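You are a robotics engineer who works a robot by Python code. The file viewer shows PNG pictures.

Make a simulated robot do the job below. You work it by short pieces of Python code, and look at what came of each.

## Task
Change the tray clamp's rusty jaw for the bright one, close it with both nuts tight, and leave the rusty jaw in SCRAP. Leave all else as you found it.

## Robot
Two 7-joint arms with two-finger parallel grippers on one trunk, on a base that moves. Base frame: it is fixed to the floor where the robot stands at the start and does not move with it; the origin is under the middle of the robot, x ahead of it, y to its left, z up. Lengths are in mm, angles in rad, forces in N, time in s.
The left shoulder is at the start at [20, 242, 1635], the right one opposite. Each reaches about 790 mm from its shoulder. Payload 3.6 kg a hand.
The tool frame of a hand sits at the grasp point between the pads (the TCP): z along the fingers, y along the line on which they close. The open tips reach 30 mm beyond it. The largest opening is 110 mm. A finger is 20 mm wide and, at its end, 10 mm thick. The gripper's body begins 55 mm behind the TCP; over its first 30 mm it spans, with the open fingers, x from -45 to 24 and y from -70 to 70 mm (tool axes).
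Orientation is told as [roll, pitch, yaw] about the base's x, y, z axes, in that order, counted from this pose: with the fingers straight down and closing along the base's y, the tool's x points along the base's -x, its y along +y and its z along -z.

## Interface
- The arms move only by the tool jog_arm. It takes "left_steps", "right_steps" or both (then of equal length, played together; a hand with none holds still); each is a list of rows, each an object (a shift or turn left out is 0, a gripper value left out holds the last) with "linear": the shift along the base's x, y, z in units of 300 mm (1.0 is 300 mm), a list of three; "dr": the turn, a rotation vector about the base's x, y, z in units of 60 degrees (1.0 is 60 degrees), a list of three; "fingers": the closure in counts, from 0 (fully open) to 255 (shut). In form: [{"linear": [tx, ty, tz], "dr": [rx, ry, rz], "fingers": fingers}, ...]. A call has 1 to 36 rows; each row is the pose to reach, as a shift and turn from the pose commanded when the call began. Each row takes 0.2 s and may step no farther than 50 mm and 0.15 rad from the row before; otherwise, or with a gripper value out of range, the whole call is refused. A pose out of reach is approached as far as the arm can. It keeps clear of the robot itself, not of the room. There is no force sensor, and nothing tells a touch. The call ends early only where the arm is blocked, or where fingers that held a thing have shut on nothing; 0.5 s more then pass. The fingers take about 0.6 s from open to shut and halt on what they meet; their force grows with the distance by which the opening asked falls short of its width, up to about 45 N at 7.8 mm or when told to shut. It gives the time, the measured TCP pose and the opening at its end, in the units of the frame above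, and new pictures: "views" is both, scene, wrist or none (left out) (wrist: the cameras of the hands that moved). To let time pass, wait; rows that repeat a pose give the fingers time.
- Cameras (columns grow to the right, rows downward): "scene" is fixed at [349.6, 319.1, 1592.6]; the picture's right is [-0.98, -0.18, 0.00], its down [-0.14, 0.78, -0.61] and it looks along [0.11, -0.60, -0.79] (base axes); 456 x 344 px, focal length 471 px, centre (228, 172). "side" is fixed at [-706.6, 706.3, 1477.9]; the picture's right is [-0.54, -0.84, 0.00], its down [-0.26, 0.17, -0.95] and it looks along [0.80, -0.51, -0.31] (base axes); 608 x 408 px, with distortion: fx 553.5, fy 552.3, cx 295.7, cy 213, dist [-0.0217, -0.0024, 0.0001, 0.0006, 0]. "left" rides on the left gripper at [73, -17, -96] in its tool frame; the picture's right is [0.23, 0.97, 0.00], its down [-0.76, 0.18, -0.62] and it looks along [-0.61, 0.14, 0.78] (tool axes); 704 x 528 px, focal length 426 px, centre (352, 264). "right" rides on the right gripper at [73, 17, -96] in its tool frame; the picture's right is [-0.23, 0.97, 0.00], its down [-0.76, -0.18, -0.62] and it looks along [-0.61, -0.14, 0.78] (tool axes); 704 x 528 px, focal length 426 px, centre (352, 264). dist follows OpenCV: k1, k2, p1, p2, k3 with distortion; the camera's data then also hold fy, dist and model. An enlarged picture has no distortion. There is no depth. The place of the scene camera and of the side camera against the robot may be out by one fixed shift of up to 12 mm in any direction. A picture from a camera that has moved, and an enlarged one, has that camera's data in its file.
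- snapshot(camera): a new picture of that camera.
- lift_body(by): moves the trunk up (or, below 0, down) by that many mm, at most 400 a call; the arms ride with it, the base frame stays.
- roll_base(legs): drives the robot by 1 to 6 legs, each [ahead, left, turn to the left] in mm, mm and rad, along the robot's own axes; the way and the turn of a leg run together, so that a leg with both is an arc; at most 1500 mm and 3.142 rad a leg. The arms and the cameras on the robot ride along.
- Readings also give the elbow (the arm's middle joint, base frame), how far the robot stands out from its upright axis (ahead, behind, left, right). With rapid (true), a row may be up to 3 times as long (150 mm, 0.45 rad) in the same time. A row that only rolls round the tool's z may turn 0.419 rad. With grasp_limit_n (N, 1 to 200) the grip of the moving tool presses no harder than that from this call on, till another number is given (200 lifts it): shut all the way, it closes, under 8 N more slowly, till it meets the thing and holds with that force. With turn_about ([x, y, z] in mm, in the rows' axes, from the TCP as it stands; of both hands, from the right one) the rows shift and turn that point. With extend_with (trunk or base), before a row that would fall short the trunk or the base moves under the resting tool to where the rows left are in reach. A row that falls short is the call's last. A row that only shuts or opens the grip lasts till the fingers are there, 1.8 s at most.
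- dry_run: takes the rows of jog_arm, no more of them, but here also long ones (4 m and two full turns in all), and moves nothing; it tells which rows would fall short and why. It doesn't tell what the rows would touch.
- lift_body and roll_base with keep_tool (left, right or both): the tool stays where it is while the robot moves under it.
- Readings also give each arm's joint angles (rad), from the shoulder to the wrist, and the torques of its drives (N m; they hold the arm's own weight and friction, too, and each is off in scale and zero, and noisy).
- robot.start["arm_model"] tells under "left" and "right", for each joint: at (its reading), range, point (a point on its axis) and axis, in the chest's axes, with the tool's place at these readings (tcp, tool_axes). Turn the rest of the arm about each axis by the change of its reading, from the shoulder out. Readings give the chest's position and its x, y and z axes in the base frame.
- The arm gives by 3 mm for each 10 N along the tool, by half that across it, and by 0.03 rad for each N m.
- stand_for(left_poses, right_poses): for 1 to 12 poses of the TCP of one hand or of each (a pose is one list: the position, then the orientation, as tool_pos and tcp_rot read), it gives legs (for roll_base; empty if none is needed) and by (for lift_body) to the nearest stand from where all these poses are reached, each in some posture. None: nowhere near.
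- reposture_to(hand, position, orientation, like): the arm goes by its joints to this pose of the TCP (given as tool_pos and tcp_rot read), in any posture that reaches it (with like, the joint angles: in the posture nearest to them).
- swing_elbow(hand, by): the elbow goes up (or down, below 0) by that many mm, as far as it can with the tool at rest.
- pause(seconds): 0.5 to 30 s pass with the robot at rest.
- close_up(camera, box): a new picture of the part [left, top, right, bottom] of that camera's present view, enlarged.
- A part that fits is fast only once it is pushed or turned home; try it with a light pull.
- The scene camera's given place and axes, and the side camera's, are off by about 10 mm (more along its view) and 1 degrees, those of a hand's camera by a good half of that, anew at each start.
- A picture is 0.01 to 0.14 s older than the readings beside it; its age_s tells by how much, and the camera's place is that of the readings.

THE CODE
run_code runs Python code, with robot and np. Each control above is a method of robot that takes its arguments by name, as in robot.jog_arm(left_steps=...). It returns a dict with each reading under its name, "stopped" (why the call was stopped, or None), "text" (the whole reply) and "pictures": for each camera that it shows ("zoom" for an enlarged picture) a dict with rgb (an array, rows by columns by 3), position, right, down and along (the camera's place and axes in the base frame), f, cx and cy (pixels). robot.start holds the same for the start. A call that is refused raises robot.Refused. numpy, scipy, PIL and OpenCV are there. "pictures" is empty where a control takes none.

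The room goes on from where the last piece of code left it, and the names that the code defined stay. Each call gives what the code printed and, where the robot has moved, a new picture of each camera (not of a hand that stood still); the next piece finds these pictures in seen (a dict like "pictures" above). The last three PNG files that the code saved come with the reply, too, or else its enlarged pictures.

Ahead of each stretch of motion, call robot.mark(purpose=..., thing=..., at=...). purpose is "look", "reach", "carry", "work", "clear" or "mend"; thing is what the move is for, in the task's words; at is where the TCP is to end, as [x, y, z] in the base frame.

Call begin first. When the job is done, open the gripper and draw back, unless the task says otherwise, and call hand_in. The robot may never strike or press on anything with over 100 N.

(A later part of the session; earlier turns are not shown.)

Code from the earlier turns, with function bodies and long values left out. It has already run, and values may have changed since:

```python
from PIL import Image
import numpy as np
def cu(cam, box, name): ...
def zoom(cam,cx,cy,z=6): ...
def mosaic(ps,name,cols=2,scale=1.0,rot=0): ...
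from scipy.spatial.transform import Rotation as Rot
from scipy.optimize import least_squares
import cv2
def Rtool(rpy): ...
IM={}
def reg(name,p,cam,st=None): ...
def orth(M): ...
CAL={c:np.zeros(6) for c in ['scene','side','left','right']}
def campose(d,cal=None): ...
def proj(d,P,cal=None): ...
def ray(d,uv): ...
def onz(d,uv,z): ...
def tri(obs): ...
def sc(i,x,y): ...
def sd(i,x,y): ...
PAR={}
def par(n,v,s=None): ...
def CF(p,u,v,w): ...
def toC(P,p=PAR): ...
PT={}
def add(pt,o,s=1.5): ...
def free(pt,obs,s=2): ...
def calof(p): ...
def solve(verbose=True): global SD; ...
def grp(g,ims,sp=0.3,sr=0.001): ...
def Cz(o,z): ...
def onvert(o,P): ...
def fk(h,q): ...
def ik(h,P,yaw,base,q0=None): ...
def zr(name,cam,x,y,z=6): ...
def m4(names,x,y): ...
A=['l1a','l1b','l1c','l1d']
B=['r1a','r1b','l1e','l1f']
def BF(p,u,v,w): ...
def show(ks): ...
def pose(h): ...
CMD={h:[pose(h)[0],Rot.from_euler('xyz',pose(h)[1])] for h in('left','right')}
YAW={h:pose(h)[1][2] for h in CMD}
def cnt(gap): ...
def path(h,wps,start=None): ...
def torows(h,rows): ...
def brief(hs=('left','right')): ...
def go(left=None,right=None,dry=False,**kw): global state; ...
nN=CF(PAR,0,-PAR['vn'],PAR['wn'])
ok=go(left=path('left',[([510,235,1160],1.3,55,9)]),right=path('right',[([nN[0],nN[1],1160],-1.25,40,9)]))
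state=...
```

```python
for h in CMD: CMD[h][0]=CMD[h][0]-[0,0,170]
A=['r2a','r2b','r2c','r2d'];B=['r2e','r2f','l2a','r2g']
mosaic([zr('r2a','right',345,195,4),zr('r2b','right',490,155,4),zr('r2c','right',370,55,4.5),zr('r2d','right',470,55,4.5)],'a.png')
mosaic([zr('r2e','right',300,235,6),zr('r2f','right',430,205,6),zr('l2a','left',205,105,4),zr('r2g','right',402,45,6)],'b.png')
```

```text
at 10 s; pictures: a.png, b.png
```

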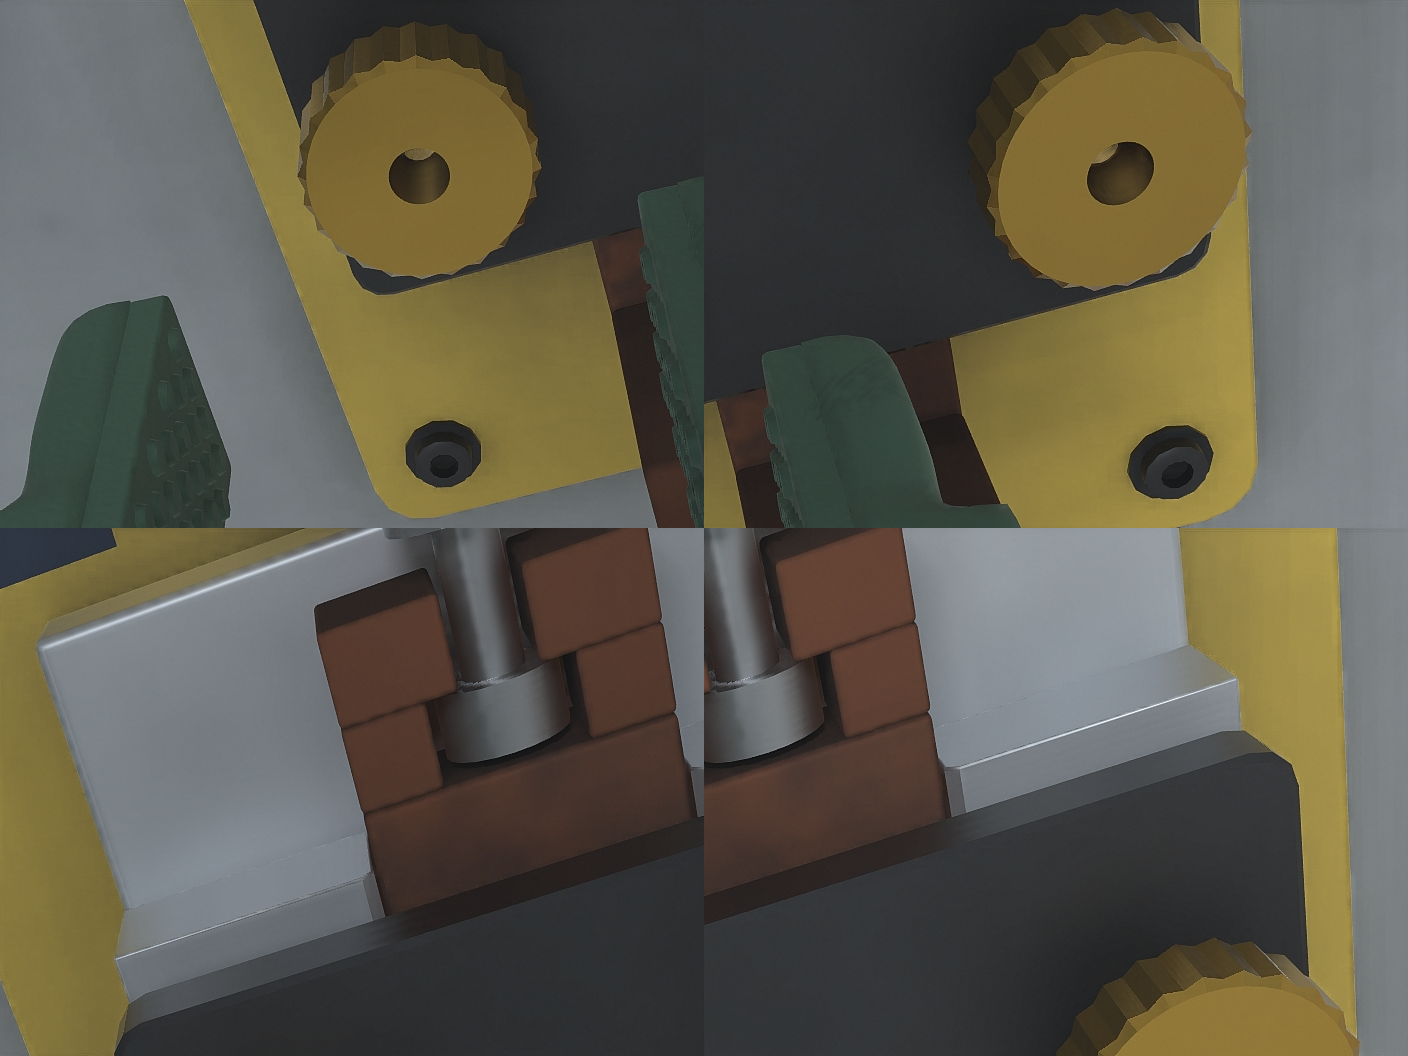

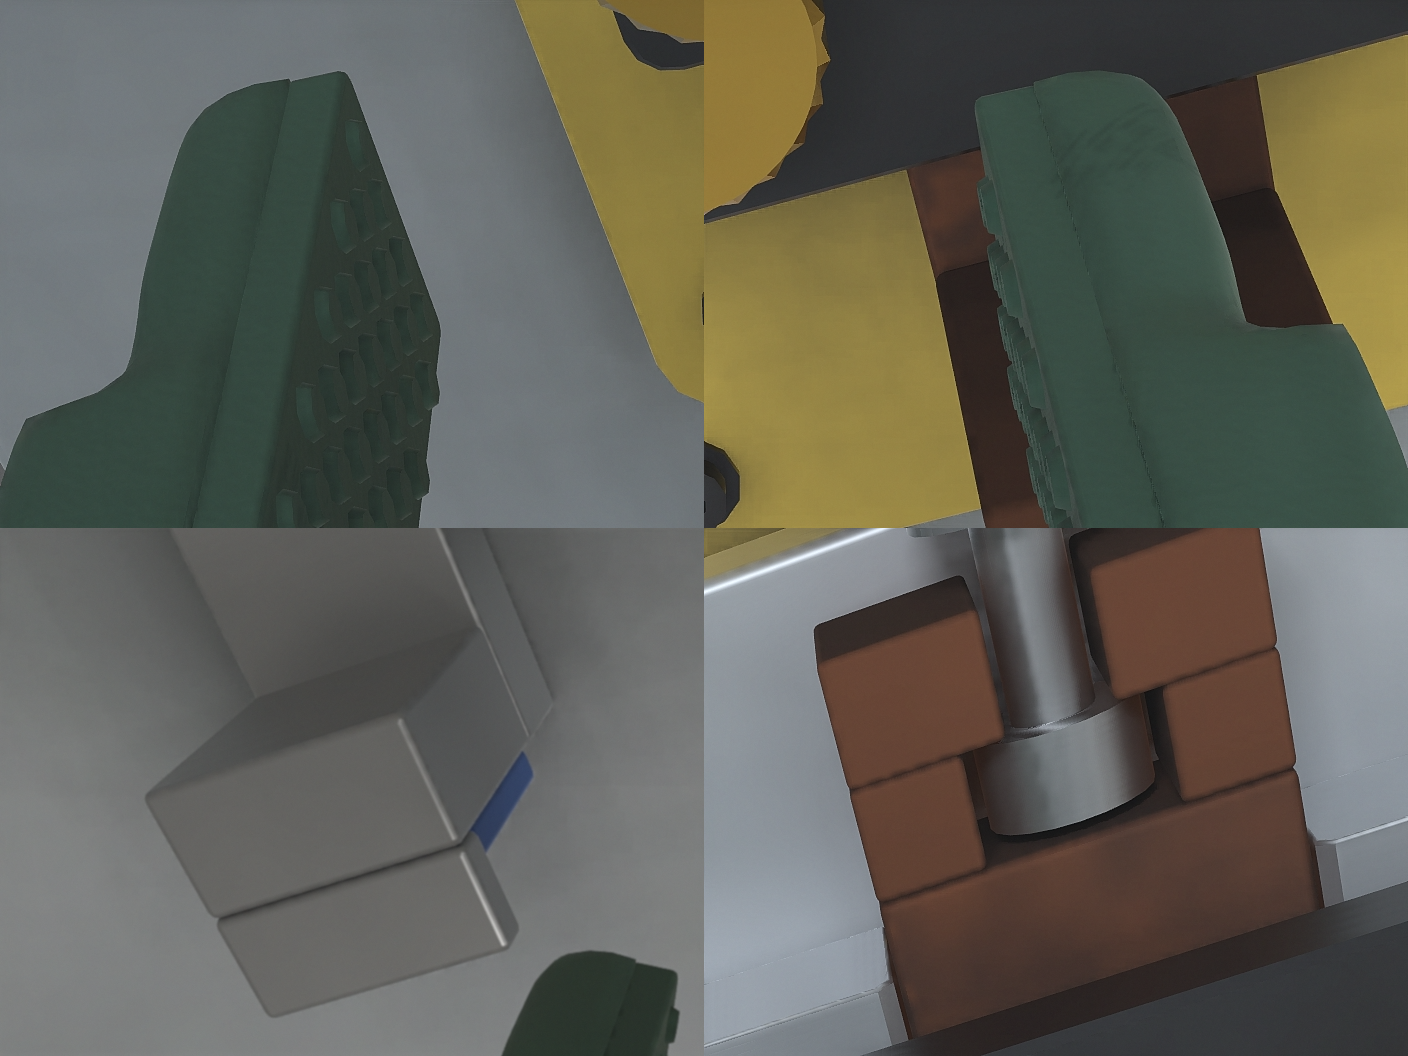

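```python
for pt,o,s in [('nutN',m4(A,419.5,175.5),1),('nutF',m4(A,1120.5,173.5),1),('SrN',m4(A,444.5,466),1),('SrF',m4(A,1177.5,474),1),('blkN',m4(A,39,650),3),('gBN',m4(A,124,910),3),('gTN',m4(A,116,961),3),('gBF',m4(A,1189,646),3),('gTF',m4(A,1237,680),3),
 ('jEN',m4(B,817,663),3),('jEbN',m4(B,814,625),3),('pBN',m4(B,937,276),3),('pBF',m4(B,1274,188),3),
 ('pad1-1',m4(B,347,70),3),('pad-1-1',m4(B,441,328),3),('pad11',m4(B,975,98),3),
 ('bpTN',m4(B,145,796),2.5),('bpTF',m4(B,401,718),2.5),('bpBN',m4(B,256,697),2.5),('bpBF',m4(B,479,626),2.5),('blipN',m4(B,272,1019),2.5),('blipF',m4(B,509,949),2.5)]: add(pt,o,s)
grp('gR2',A+['r2e','r2f','r2g']); grp('gL2',['l2a'])
solve()
show('cx cy cyaw wn vn wb wg wj wp vj uj up ulip jv0 bx by byaw zt tipz hw')
nN=CF(PAR,0,-PAR['vn'],PAR['wn']); nF=CF(PAR,0,PAR['vn'],PAR['wn']); print(nN,nF)
print(CAL)
for g in ['gR0','gR1','gR2','gL0','gL1','gL2']: print(g,np.array([PAR[f'{g}_{i}'] for i in range(6)]))
print('stud top',onvert(m4(A,418,143),nN),onvert(m4(A,1099,145),nF))
print([Cz(m4(B,*xy),PAR['wj']) for xy in [(849,790),(879,903),(962,756),(985,868),(1003,738),(1115,699),(1164,685),(1185,800),(1277,647),(1297,768)]])
```

```text
cost 71.21780529542684 122
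  big pad1-1 rF1 [ 6.335 -0.707]
  big pad11 r2f [-14.17    0.668]
{'cx': (482.269, 0.291), 'cy': (-83.591, 0.323), 'cyaw': (-1.183, 0.001), 'wn': (923.369, 0.729), 'vn': (29.772, 0.079), 'wb': (878.596, 0.815), 'wg': (894.1, 0.95), 'wj': (894.249, 0.807), 'wp': (929.904, 0.782), 'vj': (14.633, 0.082), 'uj': (-48.593, 0.173), 'up': (39.991, 0.227), 'ulip': (65.588, 0.332), 'jv0': (-0.085, 0.105), 'bx': (592.707, 0.46), 'by': (172.259, 0.434), 'byaw': (1.813, 0.004), 'zt': (857.85, 1.015), 'tipz': (30.006, 0.492), 'hw': (9.483, 0.076)}
[454.71  -94.853 923.369] [509.829 -72.329 923.369]
{'scene': array([-14.089,  -1.152,   6.549,  -0.01 ,   0.009,  -0.017]), 'side': array([-0.602,  1.469, 10.374, -0.004, -0.013, -0.006]), 'left': array([-1.05 ,  0.234,  1.419,  0.001, -0.014, -0.006]), 'right': array([-0.869, -0.783, -4.967,  0.006, -0.006,  0.003])}
gR0 [ 0.286 -0.004  0.042  0.    -0.001 -0.001]
gR1 [-0.498 -0.27  -0.393 -0.003  0.002  0.001]
gR2 [-0.176  0.761  0.379 -0.    -0.001 -0.   ]
gL0 [-0.08  -0.1   -0.21  -0.     0.001  0.   ]
gL1 [ 0.503 -0.323  0.104 -0.    -0.001 -0.001]
gL2 [-0.031  0.175  0.071  0.     0.     0.   ]
stud top [454.791 -94.842 916.763] [509.465 -72.739 916.429]
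[array([-39.991, -15.024, 894.249]), array([-32.445, -14.985, 894.249]), array([-39.738,  -7.103, 894.249]), array([-32.451,  -7.315, 894.249]), array([-39.982,  -4.176, 894.249]), array([-40.045,   3.573, 894.249]), array([-39.893,   6.885, 894.249]), array([-32.582,   6.852, 894.249]), array([-39.879,  14.505, 894.249]), array([-32.282,  14.534, 894.249])]
at 10 s; pictures: none, as the robot has not moved
```

```python
par('poff',0.3,0.5)
for sx in (1,-1):
    for sy in (1,-1):
        PT[f'pad{sx}{sy}']=lambda p,d,sx=sx,sy=sy:d['tp']+d['tR']@np.array([sx*p['hw'],sy*(d.get('gap',109.9)/2+p['poff']+p.get(d.get('grp','')+'_g',0)),p['tipz']])
def grp(g,ims,sp=0.5,sr=0.002):
    for i in range(6): par(f'{g}_{i}',0,sp if i<3 else sr)
    par(g+'_g',0,0.15)
    for n in ims: IM[n]['grp']=g
GS=['gR0','gR1','gR2','gL0','gL1','gL2']
for g in GS: grp(g,[])
solve()
show('cx cy cyaw wn vn wb wg wj wp vj uj up ulip jv0 bx by byaw zt tipz hw poff')
nN=CF(PAR,0,-PAR['vn'],PAR['wn']); nF=CF(PAR,0,PAR['vn'],PAR['wn']); print(nN,nF)
print(CAL)
for g in GS: print(g,np.array([PAR[f'{g}_{i}'] for i in list(range(6))+['g']]))
print(onz(*m4(A,419.5,175.5),PAR['wn']))
for k in ['r0a','r1a','r2a']:
    d=IM[k]; Rc=np.array([d['right'],d['down'],d['along']]).T
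    print(k, d['tR'].T@(d['position']-d['tp']), (d['tR'].T@Rc).T.ravel())
```

```text
cost 56.53547393332461 122
  big pad1-1 rF1 [ 6.857 -0.136]
  big pad-1-1 rF1 [ 6.344 -0.728]
  big pad11 r2f [-8.657 -0.463]
{'cx': (482.047, 0.462), 'cy': (-83.437, 0.41), 'cyaw': (-1.183, 0.002), 'wn': (923.961, 1.004), 'vn': (29.812, 0.088), 'wb': (879.301, 1.102), 'wg': (894.813, 1.19), 'wj': (894.941, 1.093), 'wp': (930.537, 1.044), 'vj': (14.623, 0.087), 'uj': (-48.644, 0.19), 'up': (40.03, 0.233), 'ulip': (65.557, 0.349), 'jv0': (-0.094, 0.105), 'bx': (592.488, 0.627), 'by': (172.479, 0.615), 'byaw': (1.813, 0.004), 'zt': (858.76, 1.271), 'tipz': (30.016, 0.493), 'hw': (9.523, 0.084), 'poff': (0.324, 0.22)}
[454.445 -94.701 923.961] [509.649 -72.174 923.961]
{'scene': array([-13.808,  -0.368,   5.755,  -0.008,   0.009,  -0.017]), 'side': array([-0.76 ,  1.944,  9.574, -0.003, -0.013, -0.006]), 'left': array([-1.386,  0.202,  0.909,  0.   , -0.011, -0.006]), 'right': array([-1.174, -0.852, -5.871,  0.004, -0.005,  0.004])}
gR0 [ 0.194 -0.12  -0.138 -0.    -0.    -0.     0.083]
gR1 [-0.46  -0.348 -0.432 -0.004  0.003  0.001 -0.   ]
gR2 [-0.433  0.733  0.474 -0.001 -0.001 -0.001  0.012]
gL0 [ 0.103 -0.206 -0.246 -0.001  0.001  0.    -0.095]
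gL1 [ 0.611 -0.432  0.119 -0.    -0.001 -0.002  0.   ]
gL2 [-0.046  0.527  0.258  0.001  0.     0.001  0.   ]
[454.846 -95.095 923.961]
r0a [ 74.303  14.9   -96.574] [-0.227  0.974  0.    -0.762 -0.178 -0.622 -0.606 -0.142  0.783]
r1a [ 72.218  17.728 -97.3  ] [-0.226  0.974  0.    -0.761 -0.176 -0.625 -0.609 -0.141  0.781]
r2a [ 73.317  15.624 -94.916] [-0.229  0.973  0.001 -0.761 -0.179 -0.624 -0.607 -0.143  0.782]
at 10 s; pictures: none, as the robot has not moved
```

```python
MOUNT={'right':(np.array([73,17,-96.]),orth(np.array([[-0.2272,0.9738,0],[-0.7615,-0.1777,-0.6233],[-0.607,-0.1416,0.782]]).T)),
       'left':(np.array([73,-17,-96.]),orth(np.array([[0.2272,0.9738,0],[-0.7615,0.1777,-0.6233],[-0.607,0.1416,0.782]]).T))}
def fixmount(d):
    if d['cam'] not in MOUNT or d.get('fixed'): return
    t,R=MOUNT[d['cam']]
    d['tp']=0.8*d['tp']+0.2*(d['position']-d['tR']@t)
    d['position']=d['tp']+d['tR']@t; Rc=d['tR']@R
    d['right'],d['down'],d['along']=Rc.T; d['fixed']=True
for d in IM.values(): fixmount(d)
def zr(name,cam,x,y,z=6):
    d=reg(name,zoom(cam,x,y,z) if z>1 else robot.snapshot(camera=cam)['pictures'][cam],cam)
    if cam in('left','right'): d['gap']=state[cam+'_finger_gap']; fixmount(d)
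    return d
solve()
show('cx cy cyaw wn vn wb wg wj wp vj uj up ulip jv0 bx by byaw zt tipz hw poff')
nN=CF(PAR,0,-PAR['vn'],PAR['wn']); nF=CF(PAR,0,PAR['vn'],PAR['wn']); print(nN,nF)
print(CAL)
for g in GS: print(g,np.array([PAR[f'{g}_{i}'] for i in list(range(6))+['g']]))
print(onz(*m4(A,419.5,175.5),PAR['wn']),IM['r2a']['tp'])
```

```text
cost 35.85523480269085 122
{'cx': (482.239, 0.425), 'cy': (-83.207, 0.373), 'cyaw': (-1.184, 0.001), 'wn': (924.519, 0.929), 'vn': (29.947, 0.085), 'wb': (879.839, 1.025), 'wg': (895.476, 1.124), 'wj': (895.514, 1.018), 'wp': (931.227, 0.975), 'vj': (14.636, 0.087), 'uj': (-48.927, 0.185), 'up': (40.155, 0.231), 'ulip': (65.672, 0.342), 'jv0': (-0.121, 0.107), 'bx': (593.089, 0.604), 'by': (173.933, 0.547), 'byaw': (1.81, 0.004), 'zt': (859.611, 1.205), 'tipz': (30.074, 0.495), 'hw': (9.626, 0.079), 'poff': (0.763, 0.192)}
[454.506 -94.507 924.519] [509.973 -71.907 924.519]
{'scene': array([-13.926,  -0.051,   2.159,  -0.007,   0.009,  -0.016]), 'side': array([-1.529,  0.756,  3.349, -0.003, -0.012, -0.005]), 'left': array([-3.444,  4.266,  0.338,  0.003, -0.008, -0.002]), 'right': array([-3.114, -1.572, -7.462,  0.002, -0.005,  0.006])}
gR0 [-0.12  -0.125 -0.123 -0.     0.001  0.     0.012]
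gR1 [-0.041  0.052  0.014  0.     0.     0.     0.   ]
gR2 [ 0.258  0.176  0.094 -0.001 -0.001 -0.001  0.035]
gL0 [ 0.089  0.178 -0.034  0.     0.     0.    -0.009]
gL1 [-0.073 -0.347 -0.097 -0.001  0.001 -0.     0.   ]
gL2 [-0.144  0.05   0.157  0.001  0.     0.     0.   ]
[454.201 -94.543 924.519] [453.819 -93.228 989.283]
at 10 s; pictures: none, as the robot has not moved
```

```python
robot.mark(purpose='reach',thing='near nut',at=[454.5,-94.5,942.5])
go(right=path('right',[([454.5,-94.5,960],-1.3,38,2),([454.5,-94.5,942.5],-1.3,38,2)]))
d=zr('r3','right',365,215,4); Image.fromarray(d['rgb']).save('a.png')
def hole(d,guess,rad=80,show=False):
    """centre of the nut's bore (ellipse fit) in picture d"""
    im=d['rgb'].astype(float); g=im[...,0]
    gx,gy=map(int,guess); yy,xx=np.mgrid[:g.shape[0],:g.shape[1]]; rr=np.hypot(xx-gx,yy-gy)
    ref=np.median(im[(rr<rad)&(rr>rad*0.7)],axis=0)
    diff=cv2.GaussianBlur(np.abs(im-ref).sum(2),(0,0),0.8)
    m=((diff>0.12*ref.sum())&(rr<rad)).astype(np.uint8)
    m=cv2.morphologyEx(m,cv2.MORPH_CLOSE,np.ones((7,7),np.uint8))
    cs,_=cv2.findContours(m,cv2.RETR_EXTERNAL,cv2.CHAIN_APPROX_NONE); c=max(cs,key=cv2.contourArea)
    e=cv2.fitEllipse(cv2.convexHull(c)); return np.array(e[0])+0.5,np.array(e[1])
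c,ax=hole(d,proj(d,nN),110); P=onz(d,c,PAR['wn']); print(c,ax,P,d['tR'].T@(P-d['tp']))
```

```text
t 10.8 stopped None [] chest [106.4, -80.2, 1415.6]
  right [455.4, -95.9, 940.7] [-0.005, -0.004, -1.297] cmd [454.5 -94.5 942.5] -1.3 gap 37.0 
    q [0.309, -0.066, -0.71, 1.436, 0.857, -2.103, 2.738] tau [7.3, -3.56, 0.69, 5.6, -0.04, 0.09, 0.02]
[337.496 337.375] [66.655 80.421] [454.324 -95.021 924.519] [ 0.916 -0.53  16.356]
at 11 s; pictures: scene, right, side, a.png
```

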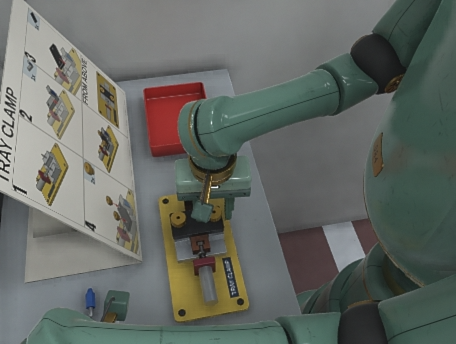

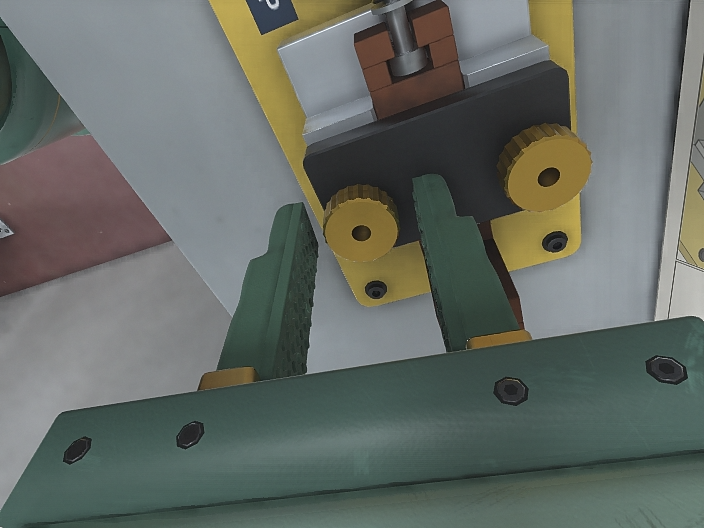

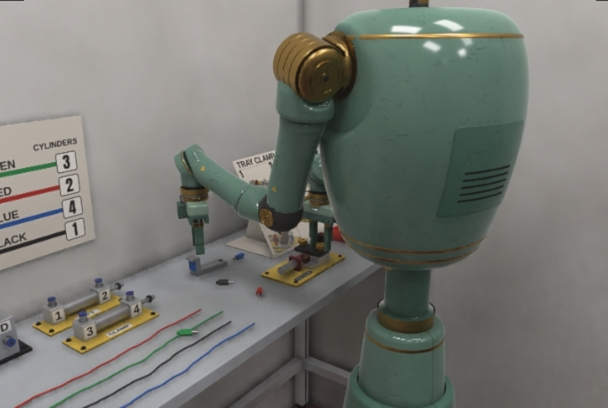

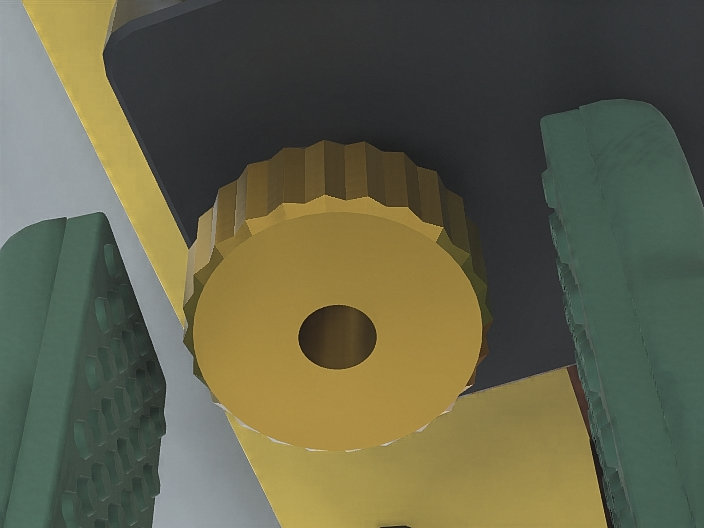

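```python
go(right=path('right',[(None,None,0,1),(None,4.3,0,None)]),dry=True)
s0=zr('sd_n0','side',312,245); c0=zr('sc_n0','scene',197,215)
d=zr('r3','right',365,215,4);c,ax=hole(d,proj(d,nN),110); P=onz(d,c,PAR['wn']); print(c,ax,P,d['tR'].T@(P-d['tp']))
robot.mark(purpose='work',thing='near nut (unscrew)',at=[454.5,-94.5,942.5])
go(right=path('right',[(None,None,0,1),(None,-1.0,0,2),(None,1.6,0,None)]))
d=zr('r4','right',365,215,4);c,ax=hole(d,proj(d,nN),110); P=onz(d,c,PAR['wn']); print(c,ax,P,d['tR'].T@(P-d['tp']))
s1=zr('sd_n1','side',312,245)
Image.fromarray(d['rgb']).save('a.png'); mosaic([s0,s1],'b.png')
```

```text
15 right hand would fall short: row 9, 10, 11, 12, 13, 14, 15 (row 9: the arm would meet the robot's body; short by 0.0 mm and 2.758 rad; another posture of the arm reaches the last pose; with extend_with the robot looks for a place from which the rows are in reach)
[337.465 337.357] [66.651 80.327] [454.321 -95.02  924.519] [ 0.919 -0.532 16.356]
t 13.6 stopped None [] chest [106.3, -79.8, 1415.4]
  right [453.9, -93.0, 940.9] [0.002, -0.002, 1.603] cmd [454.5 -94.5 942.5] 1.6 gap 24.4 
    q [0.66, 0.169, -1.262, 1.44, 1.239, -1.838, 0.12] tau [10.31, -1.41, 3.7, 4.28, -0.36, -0.37, 0.08]
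[355.636 369.806] [128.885 188.791] [453.586 -90.283 924.519] [-2.794  0.198 16.55 ]
at 14 s; pictures: scene, right, side, a.png, b.png
```

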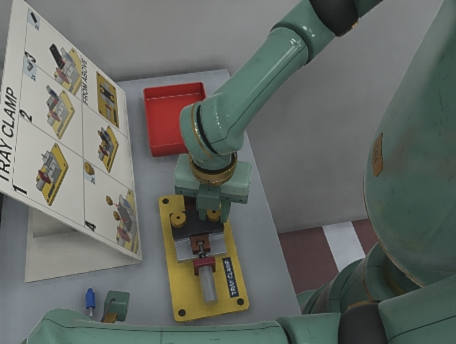

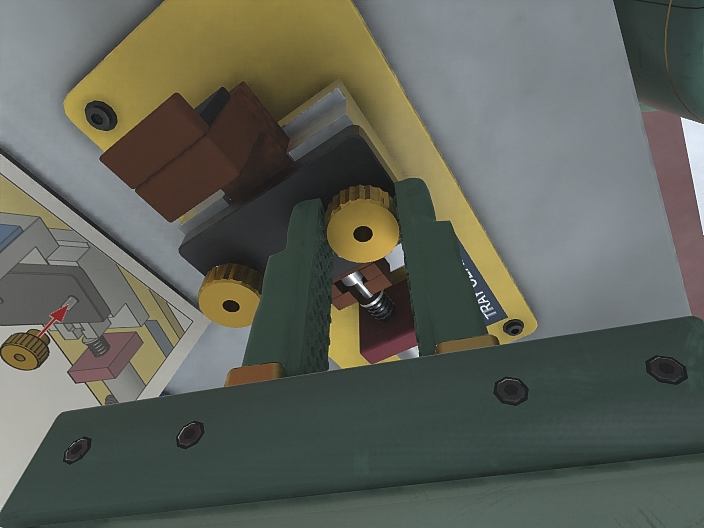

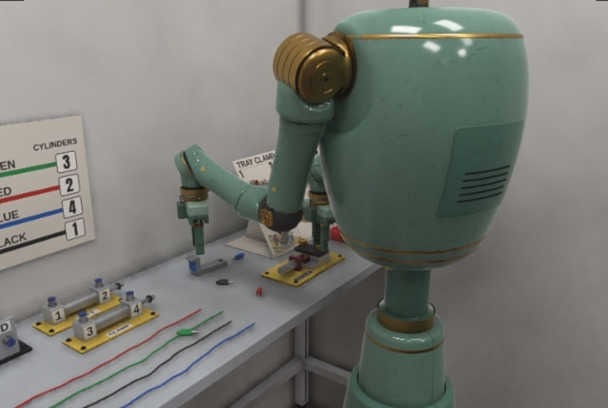

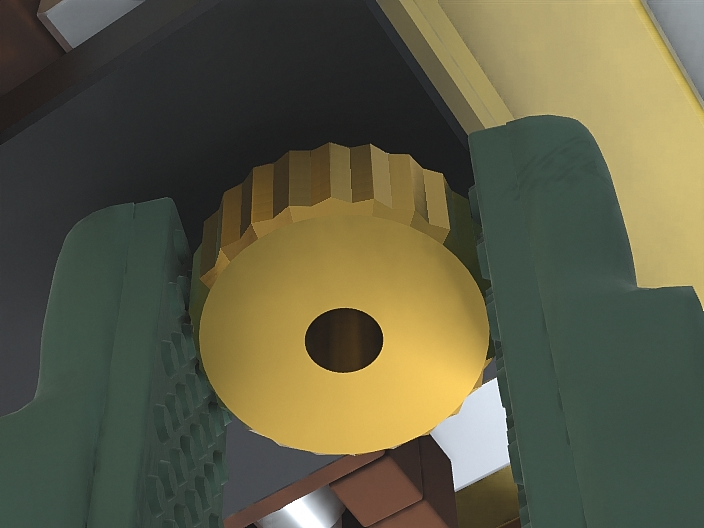

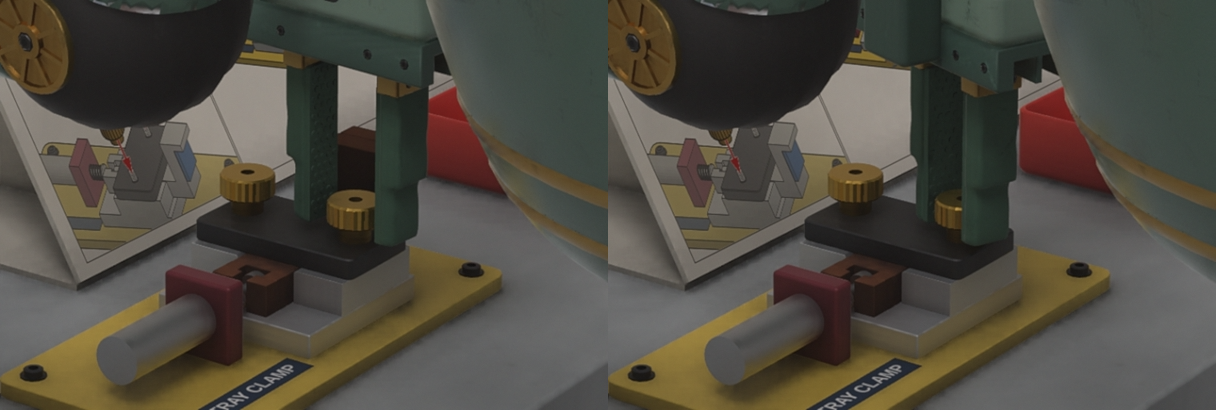

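```python
go(right=path('right',[(None,4.5,0,None)]),dry=True)
print(state['right_elbow'])
def zat(name,cam,P,z=6):
    if cam in MOUNT:
        t,R=MOUNT[cam]; tR=Rtool(state[cam+'_tcp_rot']); Rc=tR@R
        d=dict(cam=cam,position=np.array(state[cam+'_tool_pos'])+tR@t,right=Rc[:,0],down=Rc[:,1],along=Rc[:,2],f=426.5,cx=352,cy=264)
    else: d=IM[cam+'0']
    return zr(name,cam,*map(float,proj(d,P)),z)
def hole(d,P,r_mm=3.2,guess=None,dbg=False):
    """fit the rim of a level round bore near P; returns the picture point of its centre"""
    g=cv2.GaussianBlur(np.log(d['rgb'].astype(np.float32).mean(2)+5),(0,0),1.0)
    from scipy.ndimage import map_coordinates as mc
    a=np.linspace(0,2*np.pi,72,endpoint=False); e=np.c_[np.cos(a),np.sin(a),0*a]
    P=np.array(P,float) if guess is None else onz(d,guess,P[2])
    o,Rc=campose(d)
    def pj(X):
        q=(X-o)@Rc; return np.stack([d['f']*q[...,1]/q[...,2]+d['cy']-.5,d['f']*q[...,0]/q[...,2]+d['cx']-.5])
    def score(C,r,dl):
        return np.clip(mc(g,pj(C[:,None]+e*(r+dl)),order=1,mode='nearest')-mc(g,pj(C[:,None]+e*(r-dl)),order=1,mode='nearest'),-0.1,0.7).mean(1)
    r=r_mm
    for span,st,dl,dr in [(4,0.2,0.35,[0]),(0.4,0.04,0.15,np.arange(-.3,.31,.05)),(0.06,0.01,0.08,np.arange(-.05,.051,.0125))]:
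        xs=np.arange(-span,span+1e-6,st); C=P+np.array([[x,y,0] for x in xs for y in xs])
        S=np.array([score(C,r+k,dl) for k in dr]); i,j=np.unravel_index(S.argmax(),S.shape); P=C[j]; r=r+dr[i]
    return proj(d,P),r,S.max()
ims=[]
for k in ['nutN','nutF','SrF','SlN']:
    P=PT[k](PAR,None); d=zat('r4'+k,'right',P); c,r,s=hole(d,P,3.2 if k[0]=='n' else 2.0); print(k,c,r,s,onz(d,c,P[2])-P)
    im=d['rgb'].copy(); cv2.circle(im,tuple(map(int,c)),2,(255,0,0),-1); ims.append(im)
mosaic(ims,'a.png')
s1=zr('sd_n1','side',312,245)
mosaic([s0['rgb'][150:270,300:420],s1['rgb'][150:270,300:420]],'b.png',2,6)
```

```text
8 every row is in reach
[320.0, -347.6, 1168.1]
nutN [365.582 278.485] 3.2 0.69701606 [-0.52  1.12  0.  ]
nutF [366.025 272.091] 3.25 0.6906895 [-0.5   0.87  0.  ]
SrF [365.523 276.769] 2.3 0.3685332 [-0.28  0.89  0.  ]
SlN [360.113 269.019] 2.3 0.36050496 [-0.84  0.97  0.  ]
at 14 s; pictures: scene, side, a.png, b.png
```

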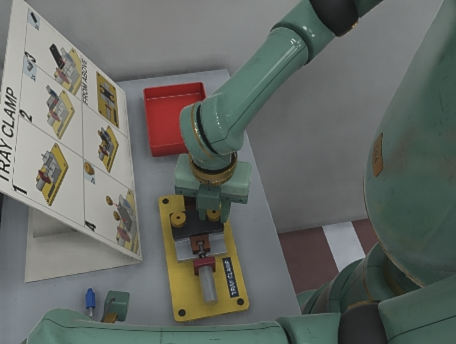

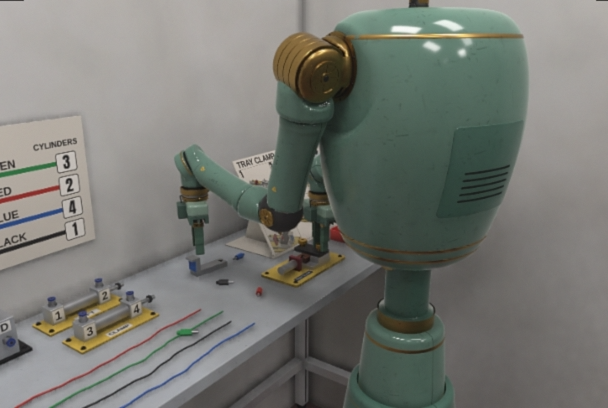

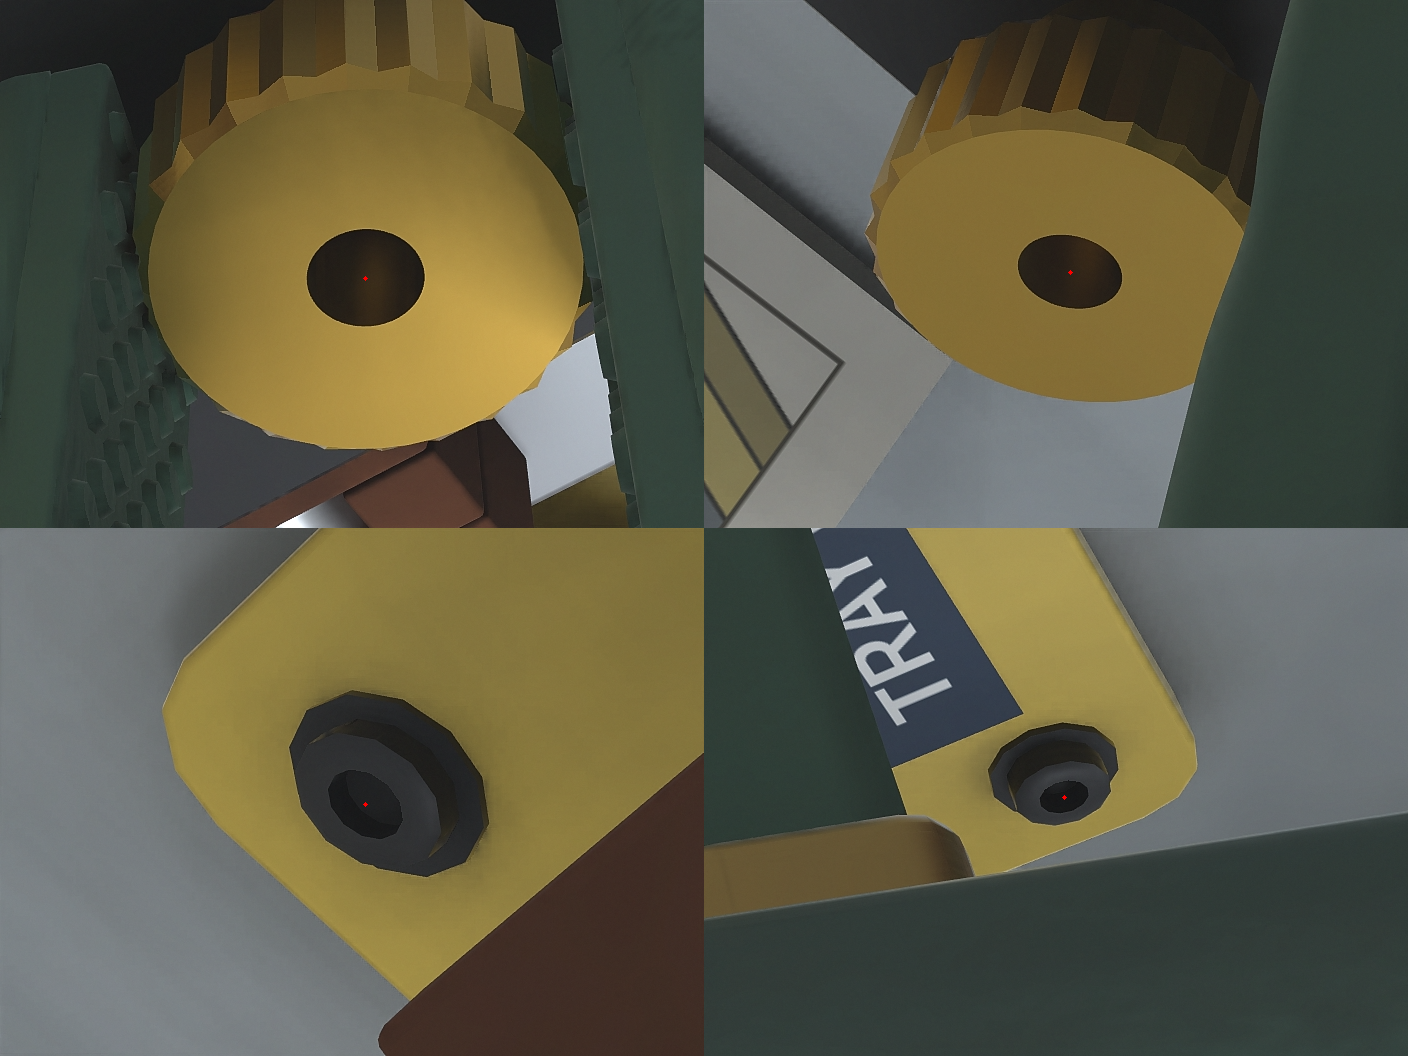

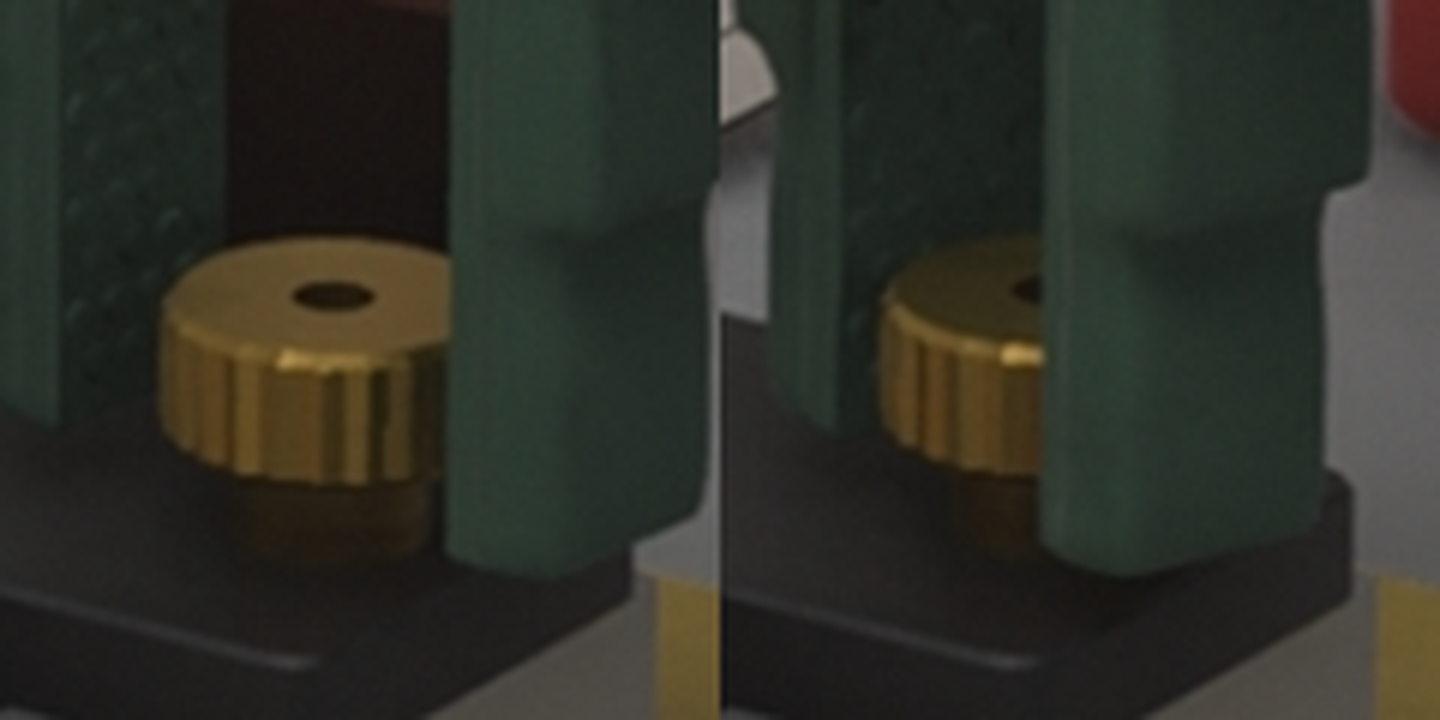

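```python
for k in ['nutF','SrF','SlN']:
    c,r,s=hole(IM['r4'+k],PT[k](PAR,None),3.2 if k[0]=='n' else 2.3); add(k,('r4'+k,c),1)
PT['nutN4']=lambda p,d:CF(p,0,-p['vn'],p['wn']+0.45); add('nutN4',('r4nutN',(365.6,278.5)),1.5)
grp('gR4',['r4'+k for k in ['nutN','nutF','SrF','SlN']],0.8)
TURN={'N':2.9,'F':0}
go(right=path('right',[([454.5,-94.5,944.5],1.74,0,1),(None,4.5,0,None)])); TURN['N']+=2.9
def feats(tag,keys,cam='right'):
    out={};ims=[]
    for k,P in keys.items():
        P=PT[k](PAR,None) if P is None else np.array(P)
        d=zat(tag+k,cam,P); c,r,s=hole(d,P,2.3 if k[0]=='S' else 3.2); print('  ',k,c,round(r,2),round(float(s),2),onz(d,c,P[2])-P)
        out[k]=(tag+k,c); im=d['rgb'].copy(); cv2.circle(im,tuple(map(int,c)),2,(255,0,0),-1); ims.append(im)
    mosaic(ims,'a.png',2,0.6); return out
f=feats('r5',dict(nutN=nN+[0,0,1],nutF=None,SrN=None,SrF=None))
s1=zr('sd_n1','side',312,245)
mosaic([s0['rgb'][150:270,300:420],s1['rgb'][150:270,300:420]],'b.png',2,6)
```

```text
t 15.6 stopped None [] chest [106.1, -79.3, 1414.3]
  right [453.1, -94.6, 940.8] [0.002, -0.002, -1.779] cmd [454.5 -94.5 944.5] 4.5 gap 24.4 
    q [0.876, 0.208, -1.566, 1.447, 1.368, -1.625, -2.705] tau [12.05, -2.33, 4.74, 3.6, -0.02, 0.08, -0.05]
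   nutN [326.542 257.575] 3.26 0.68 [-1.22  0.72  0.  ]
   nutF [318.858 260.708] 3.25 0.54 [-1.22  0.6   0.  ]
   SrN [384.396 237.373] 2.01 0.0 [3.38 1.29 0.  ]
   SrF [331.137 261.469] 2.3 0.34 [-1.12  0.51  0.  ]
at 16 s; pictures: scene, right, side, a.png, b.png
```

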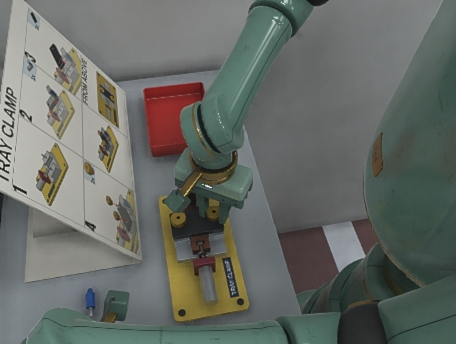

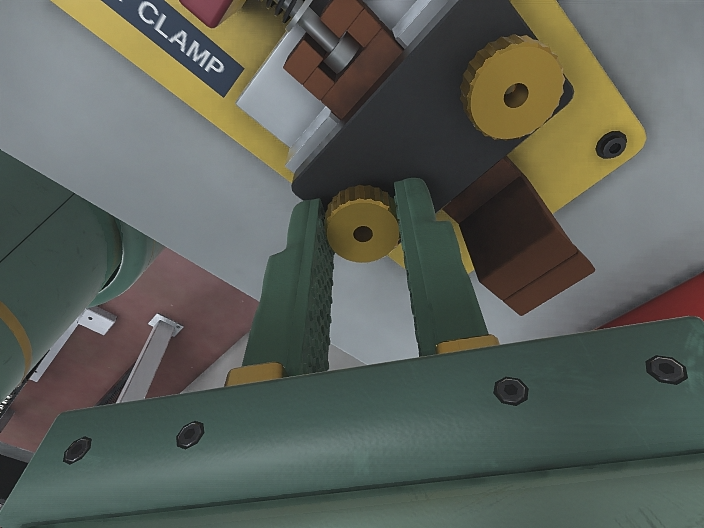

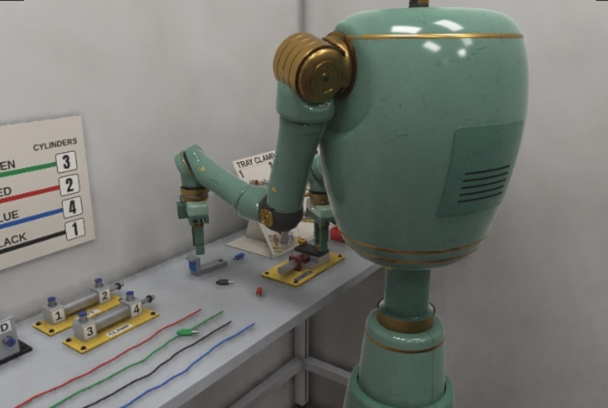

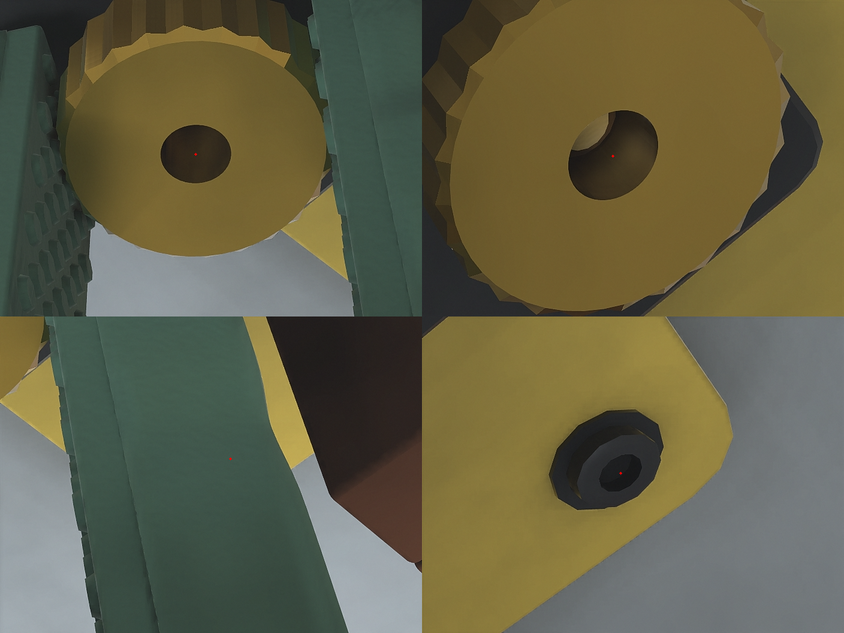

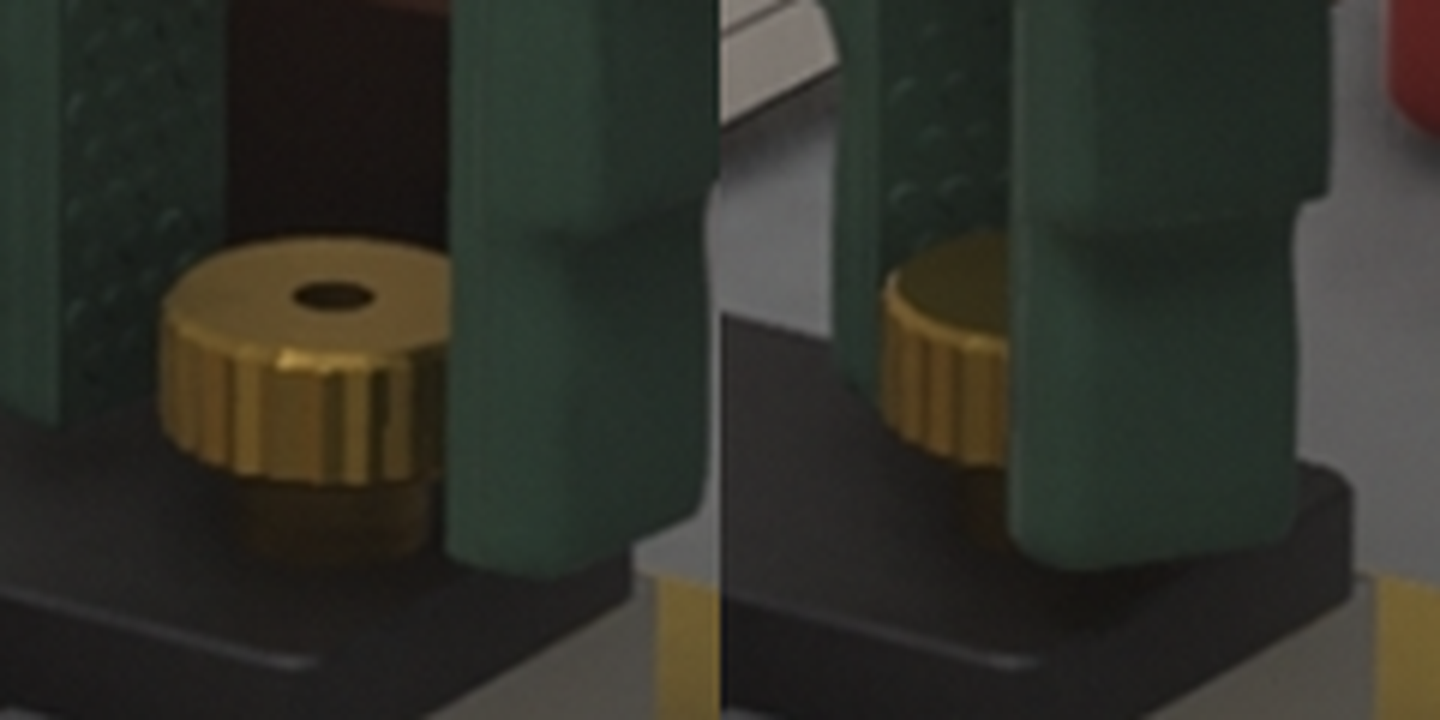

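```python
for k in ['nutF','SrF']: add(k,f[k],1)
PT['nutN5']=lambda p,d:CF(p,0,-p['vn'],p['wn']+0.92); add('nutN5',f['nutN'],1.5)
grp('gR5',['r5'+k for k in ['nutN','nutF','SrF']],0.8)
solve(); show('cx cy cyaw wn vn wb wj wp zt')
nN=CF(PAR,0,-PAR['vn'],PAR['wn']); nF=CF(PAR,0,PAR['vn'],PAR['wn']); print(nN,nF,CAL['right'])
for g in ['gR2','gR4','gR5']: print(g,np.array([PAR[f'{g}_{i}'] for i in range(6)]))
def locate(known,unk=None):
    """known: [(obs,P)], unk: (obs,P0) free in z; gives tool error and dz"""
    def res(x):
        r=[x[:3]/1.0,x[3:6]/0.002,[x[6]/30]]
        for i,((n,uv),P) in enumerate(known+([unk] if unk else [])):
            d=IM[n]; P=np.array(P,float)+([0,0,x[6]] if i==len(known) else 0)
            P=P-x[:3]; P=P-np.cross(x[3:6],P-d['tp']); r.append((proj(d,P)-uv)/1.0)
        return np.concatenate(r)
    s=least_squares(res,np.zeros(7),x_scale=[1,1,1,.002,.002,.002,1]); 
    print('  tool',IM[known[0][0][0]]['tp']+s.x[:3],'rot err',s.x[3:6],'dz',round(s.x[6],2),'cost',round(s.cost,1)); return s.x
def riseN():
    f=feats('t',dict(nutN=nN+[0,0,TURN['N']/6.283],nutF=None,SrF=None))
    return locate([(f['nutF'],nF),(f['SrF'],PT['SrF'](PAR,None))],(f['nutN'],nN))[6]
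riseN()
def unscrew(n,P,y0,y1,pull=2.5):
    z=943+TURN[n]/6.283; y=YAW['right']
    ok=go(right=path('right',[(None,None,35,1),([P[0],P[1],z],y-0.14,35,1),(None,y0,35,None),(None,None,0,1),([P[0],P[1],z+pull],y0+0.14,0,1),(None,y1,0,None)]))
    TURN[n]+=y1-y0; return ok
unscrew('N',nN,-1.1,4.65); print('expected',TURN['N']/6.283); riseN()
```

```text
cost 38.003288866944224 129
{'cx': (481.978, 0.333), 'cy': (-83.073, 0.298), 'cyaw': (-1.184, 0.001), 'wn': (924.788, 0.773), 'vn': (29.933, 0.074), 'wb': (880.196, 0.866), 'wj': (895.862, 0.864), 'wp': (931.549, 0.845), 'zt': (860.017, 1.06)}
[454.258 -94.367 924.788] [509.699 -71.778 924.788] [-3.114 -1.57  -7.692  0.002 -0.005  0.006]
gR2 [ 0.021  0.192  0.142 -0.001 -0.001 -0.001]
gR4 [ 0.362 -0.366 -0.164 -0.     0.    -0.001]
gR5 [ 0.929 -0.642  0.036  0.     0.001  0.   ]
   nutN [331.656 255.854] 3.26 0.68 [-0.92  0.69  0.  ]
   nutF [325.491 257.226] 3.25 0.54 [-0.92  0.62  0.  ]
   SrF [334.792 259.606] 2.3 0.34 [-0.88  0.59  0.  ]
  tool [454.021 -95.237 941.183] rot err [ 0.  0. -0.] dz 0.78 cost 0.7
t 23.3 stopped None [] chest [106.0, -79.7, 1413.9]
  right [454.4, -95.5, 944.9] [-0.003, -0.004, -1.633] cmd [454.258 -94.367 946.423] 4.65 gap 25.1 
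    q [0.885, 0.206, -1.569, 1.449, 1.381, -1.628, -2.847] tau [12.43, -3.13, 5.35, 4.16, 0.13, 0.44, -0.01]
expected 1.8382938086901162
   nutN [357.493 286.424] 3.29 0.67 [-0.4  -1.33  0.  ]
   nutF [364.371 283.639] 3.3 0.57 [ 0.1  -0.99  0.  ]
   SrF [363.247 278.477] 2.32 0.33 [ 0.4  -1.29  0.  ]
  tool [454.282 -94.988 943.591] rot err [ 0.     0.001 -0.   ] dz 2.06 cost 0.8
at 23 s; pictures: scene, right, side, a.png
```

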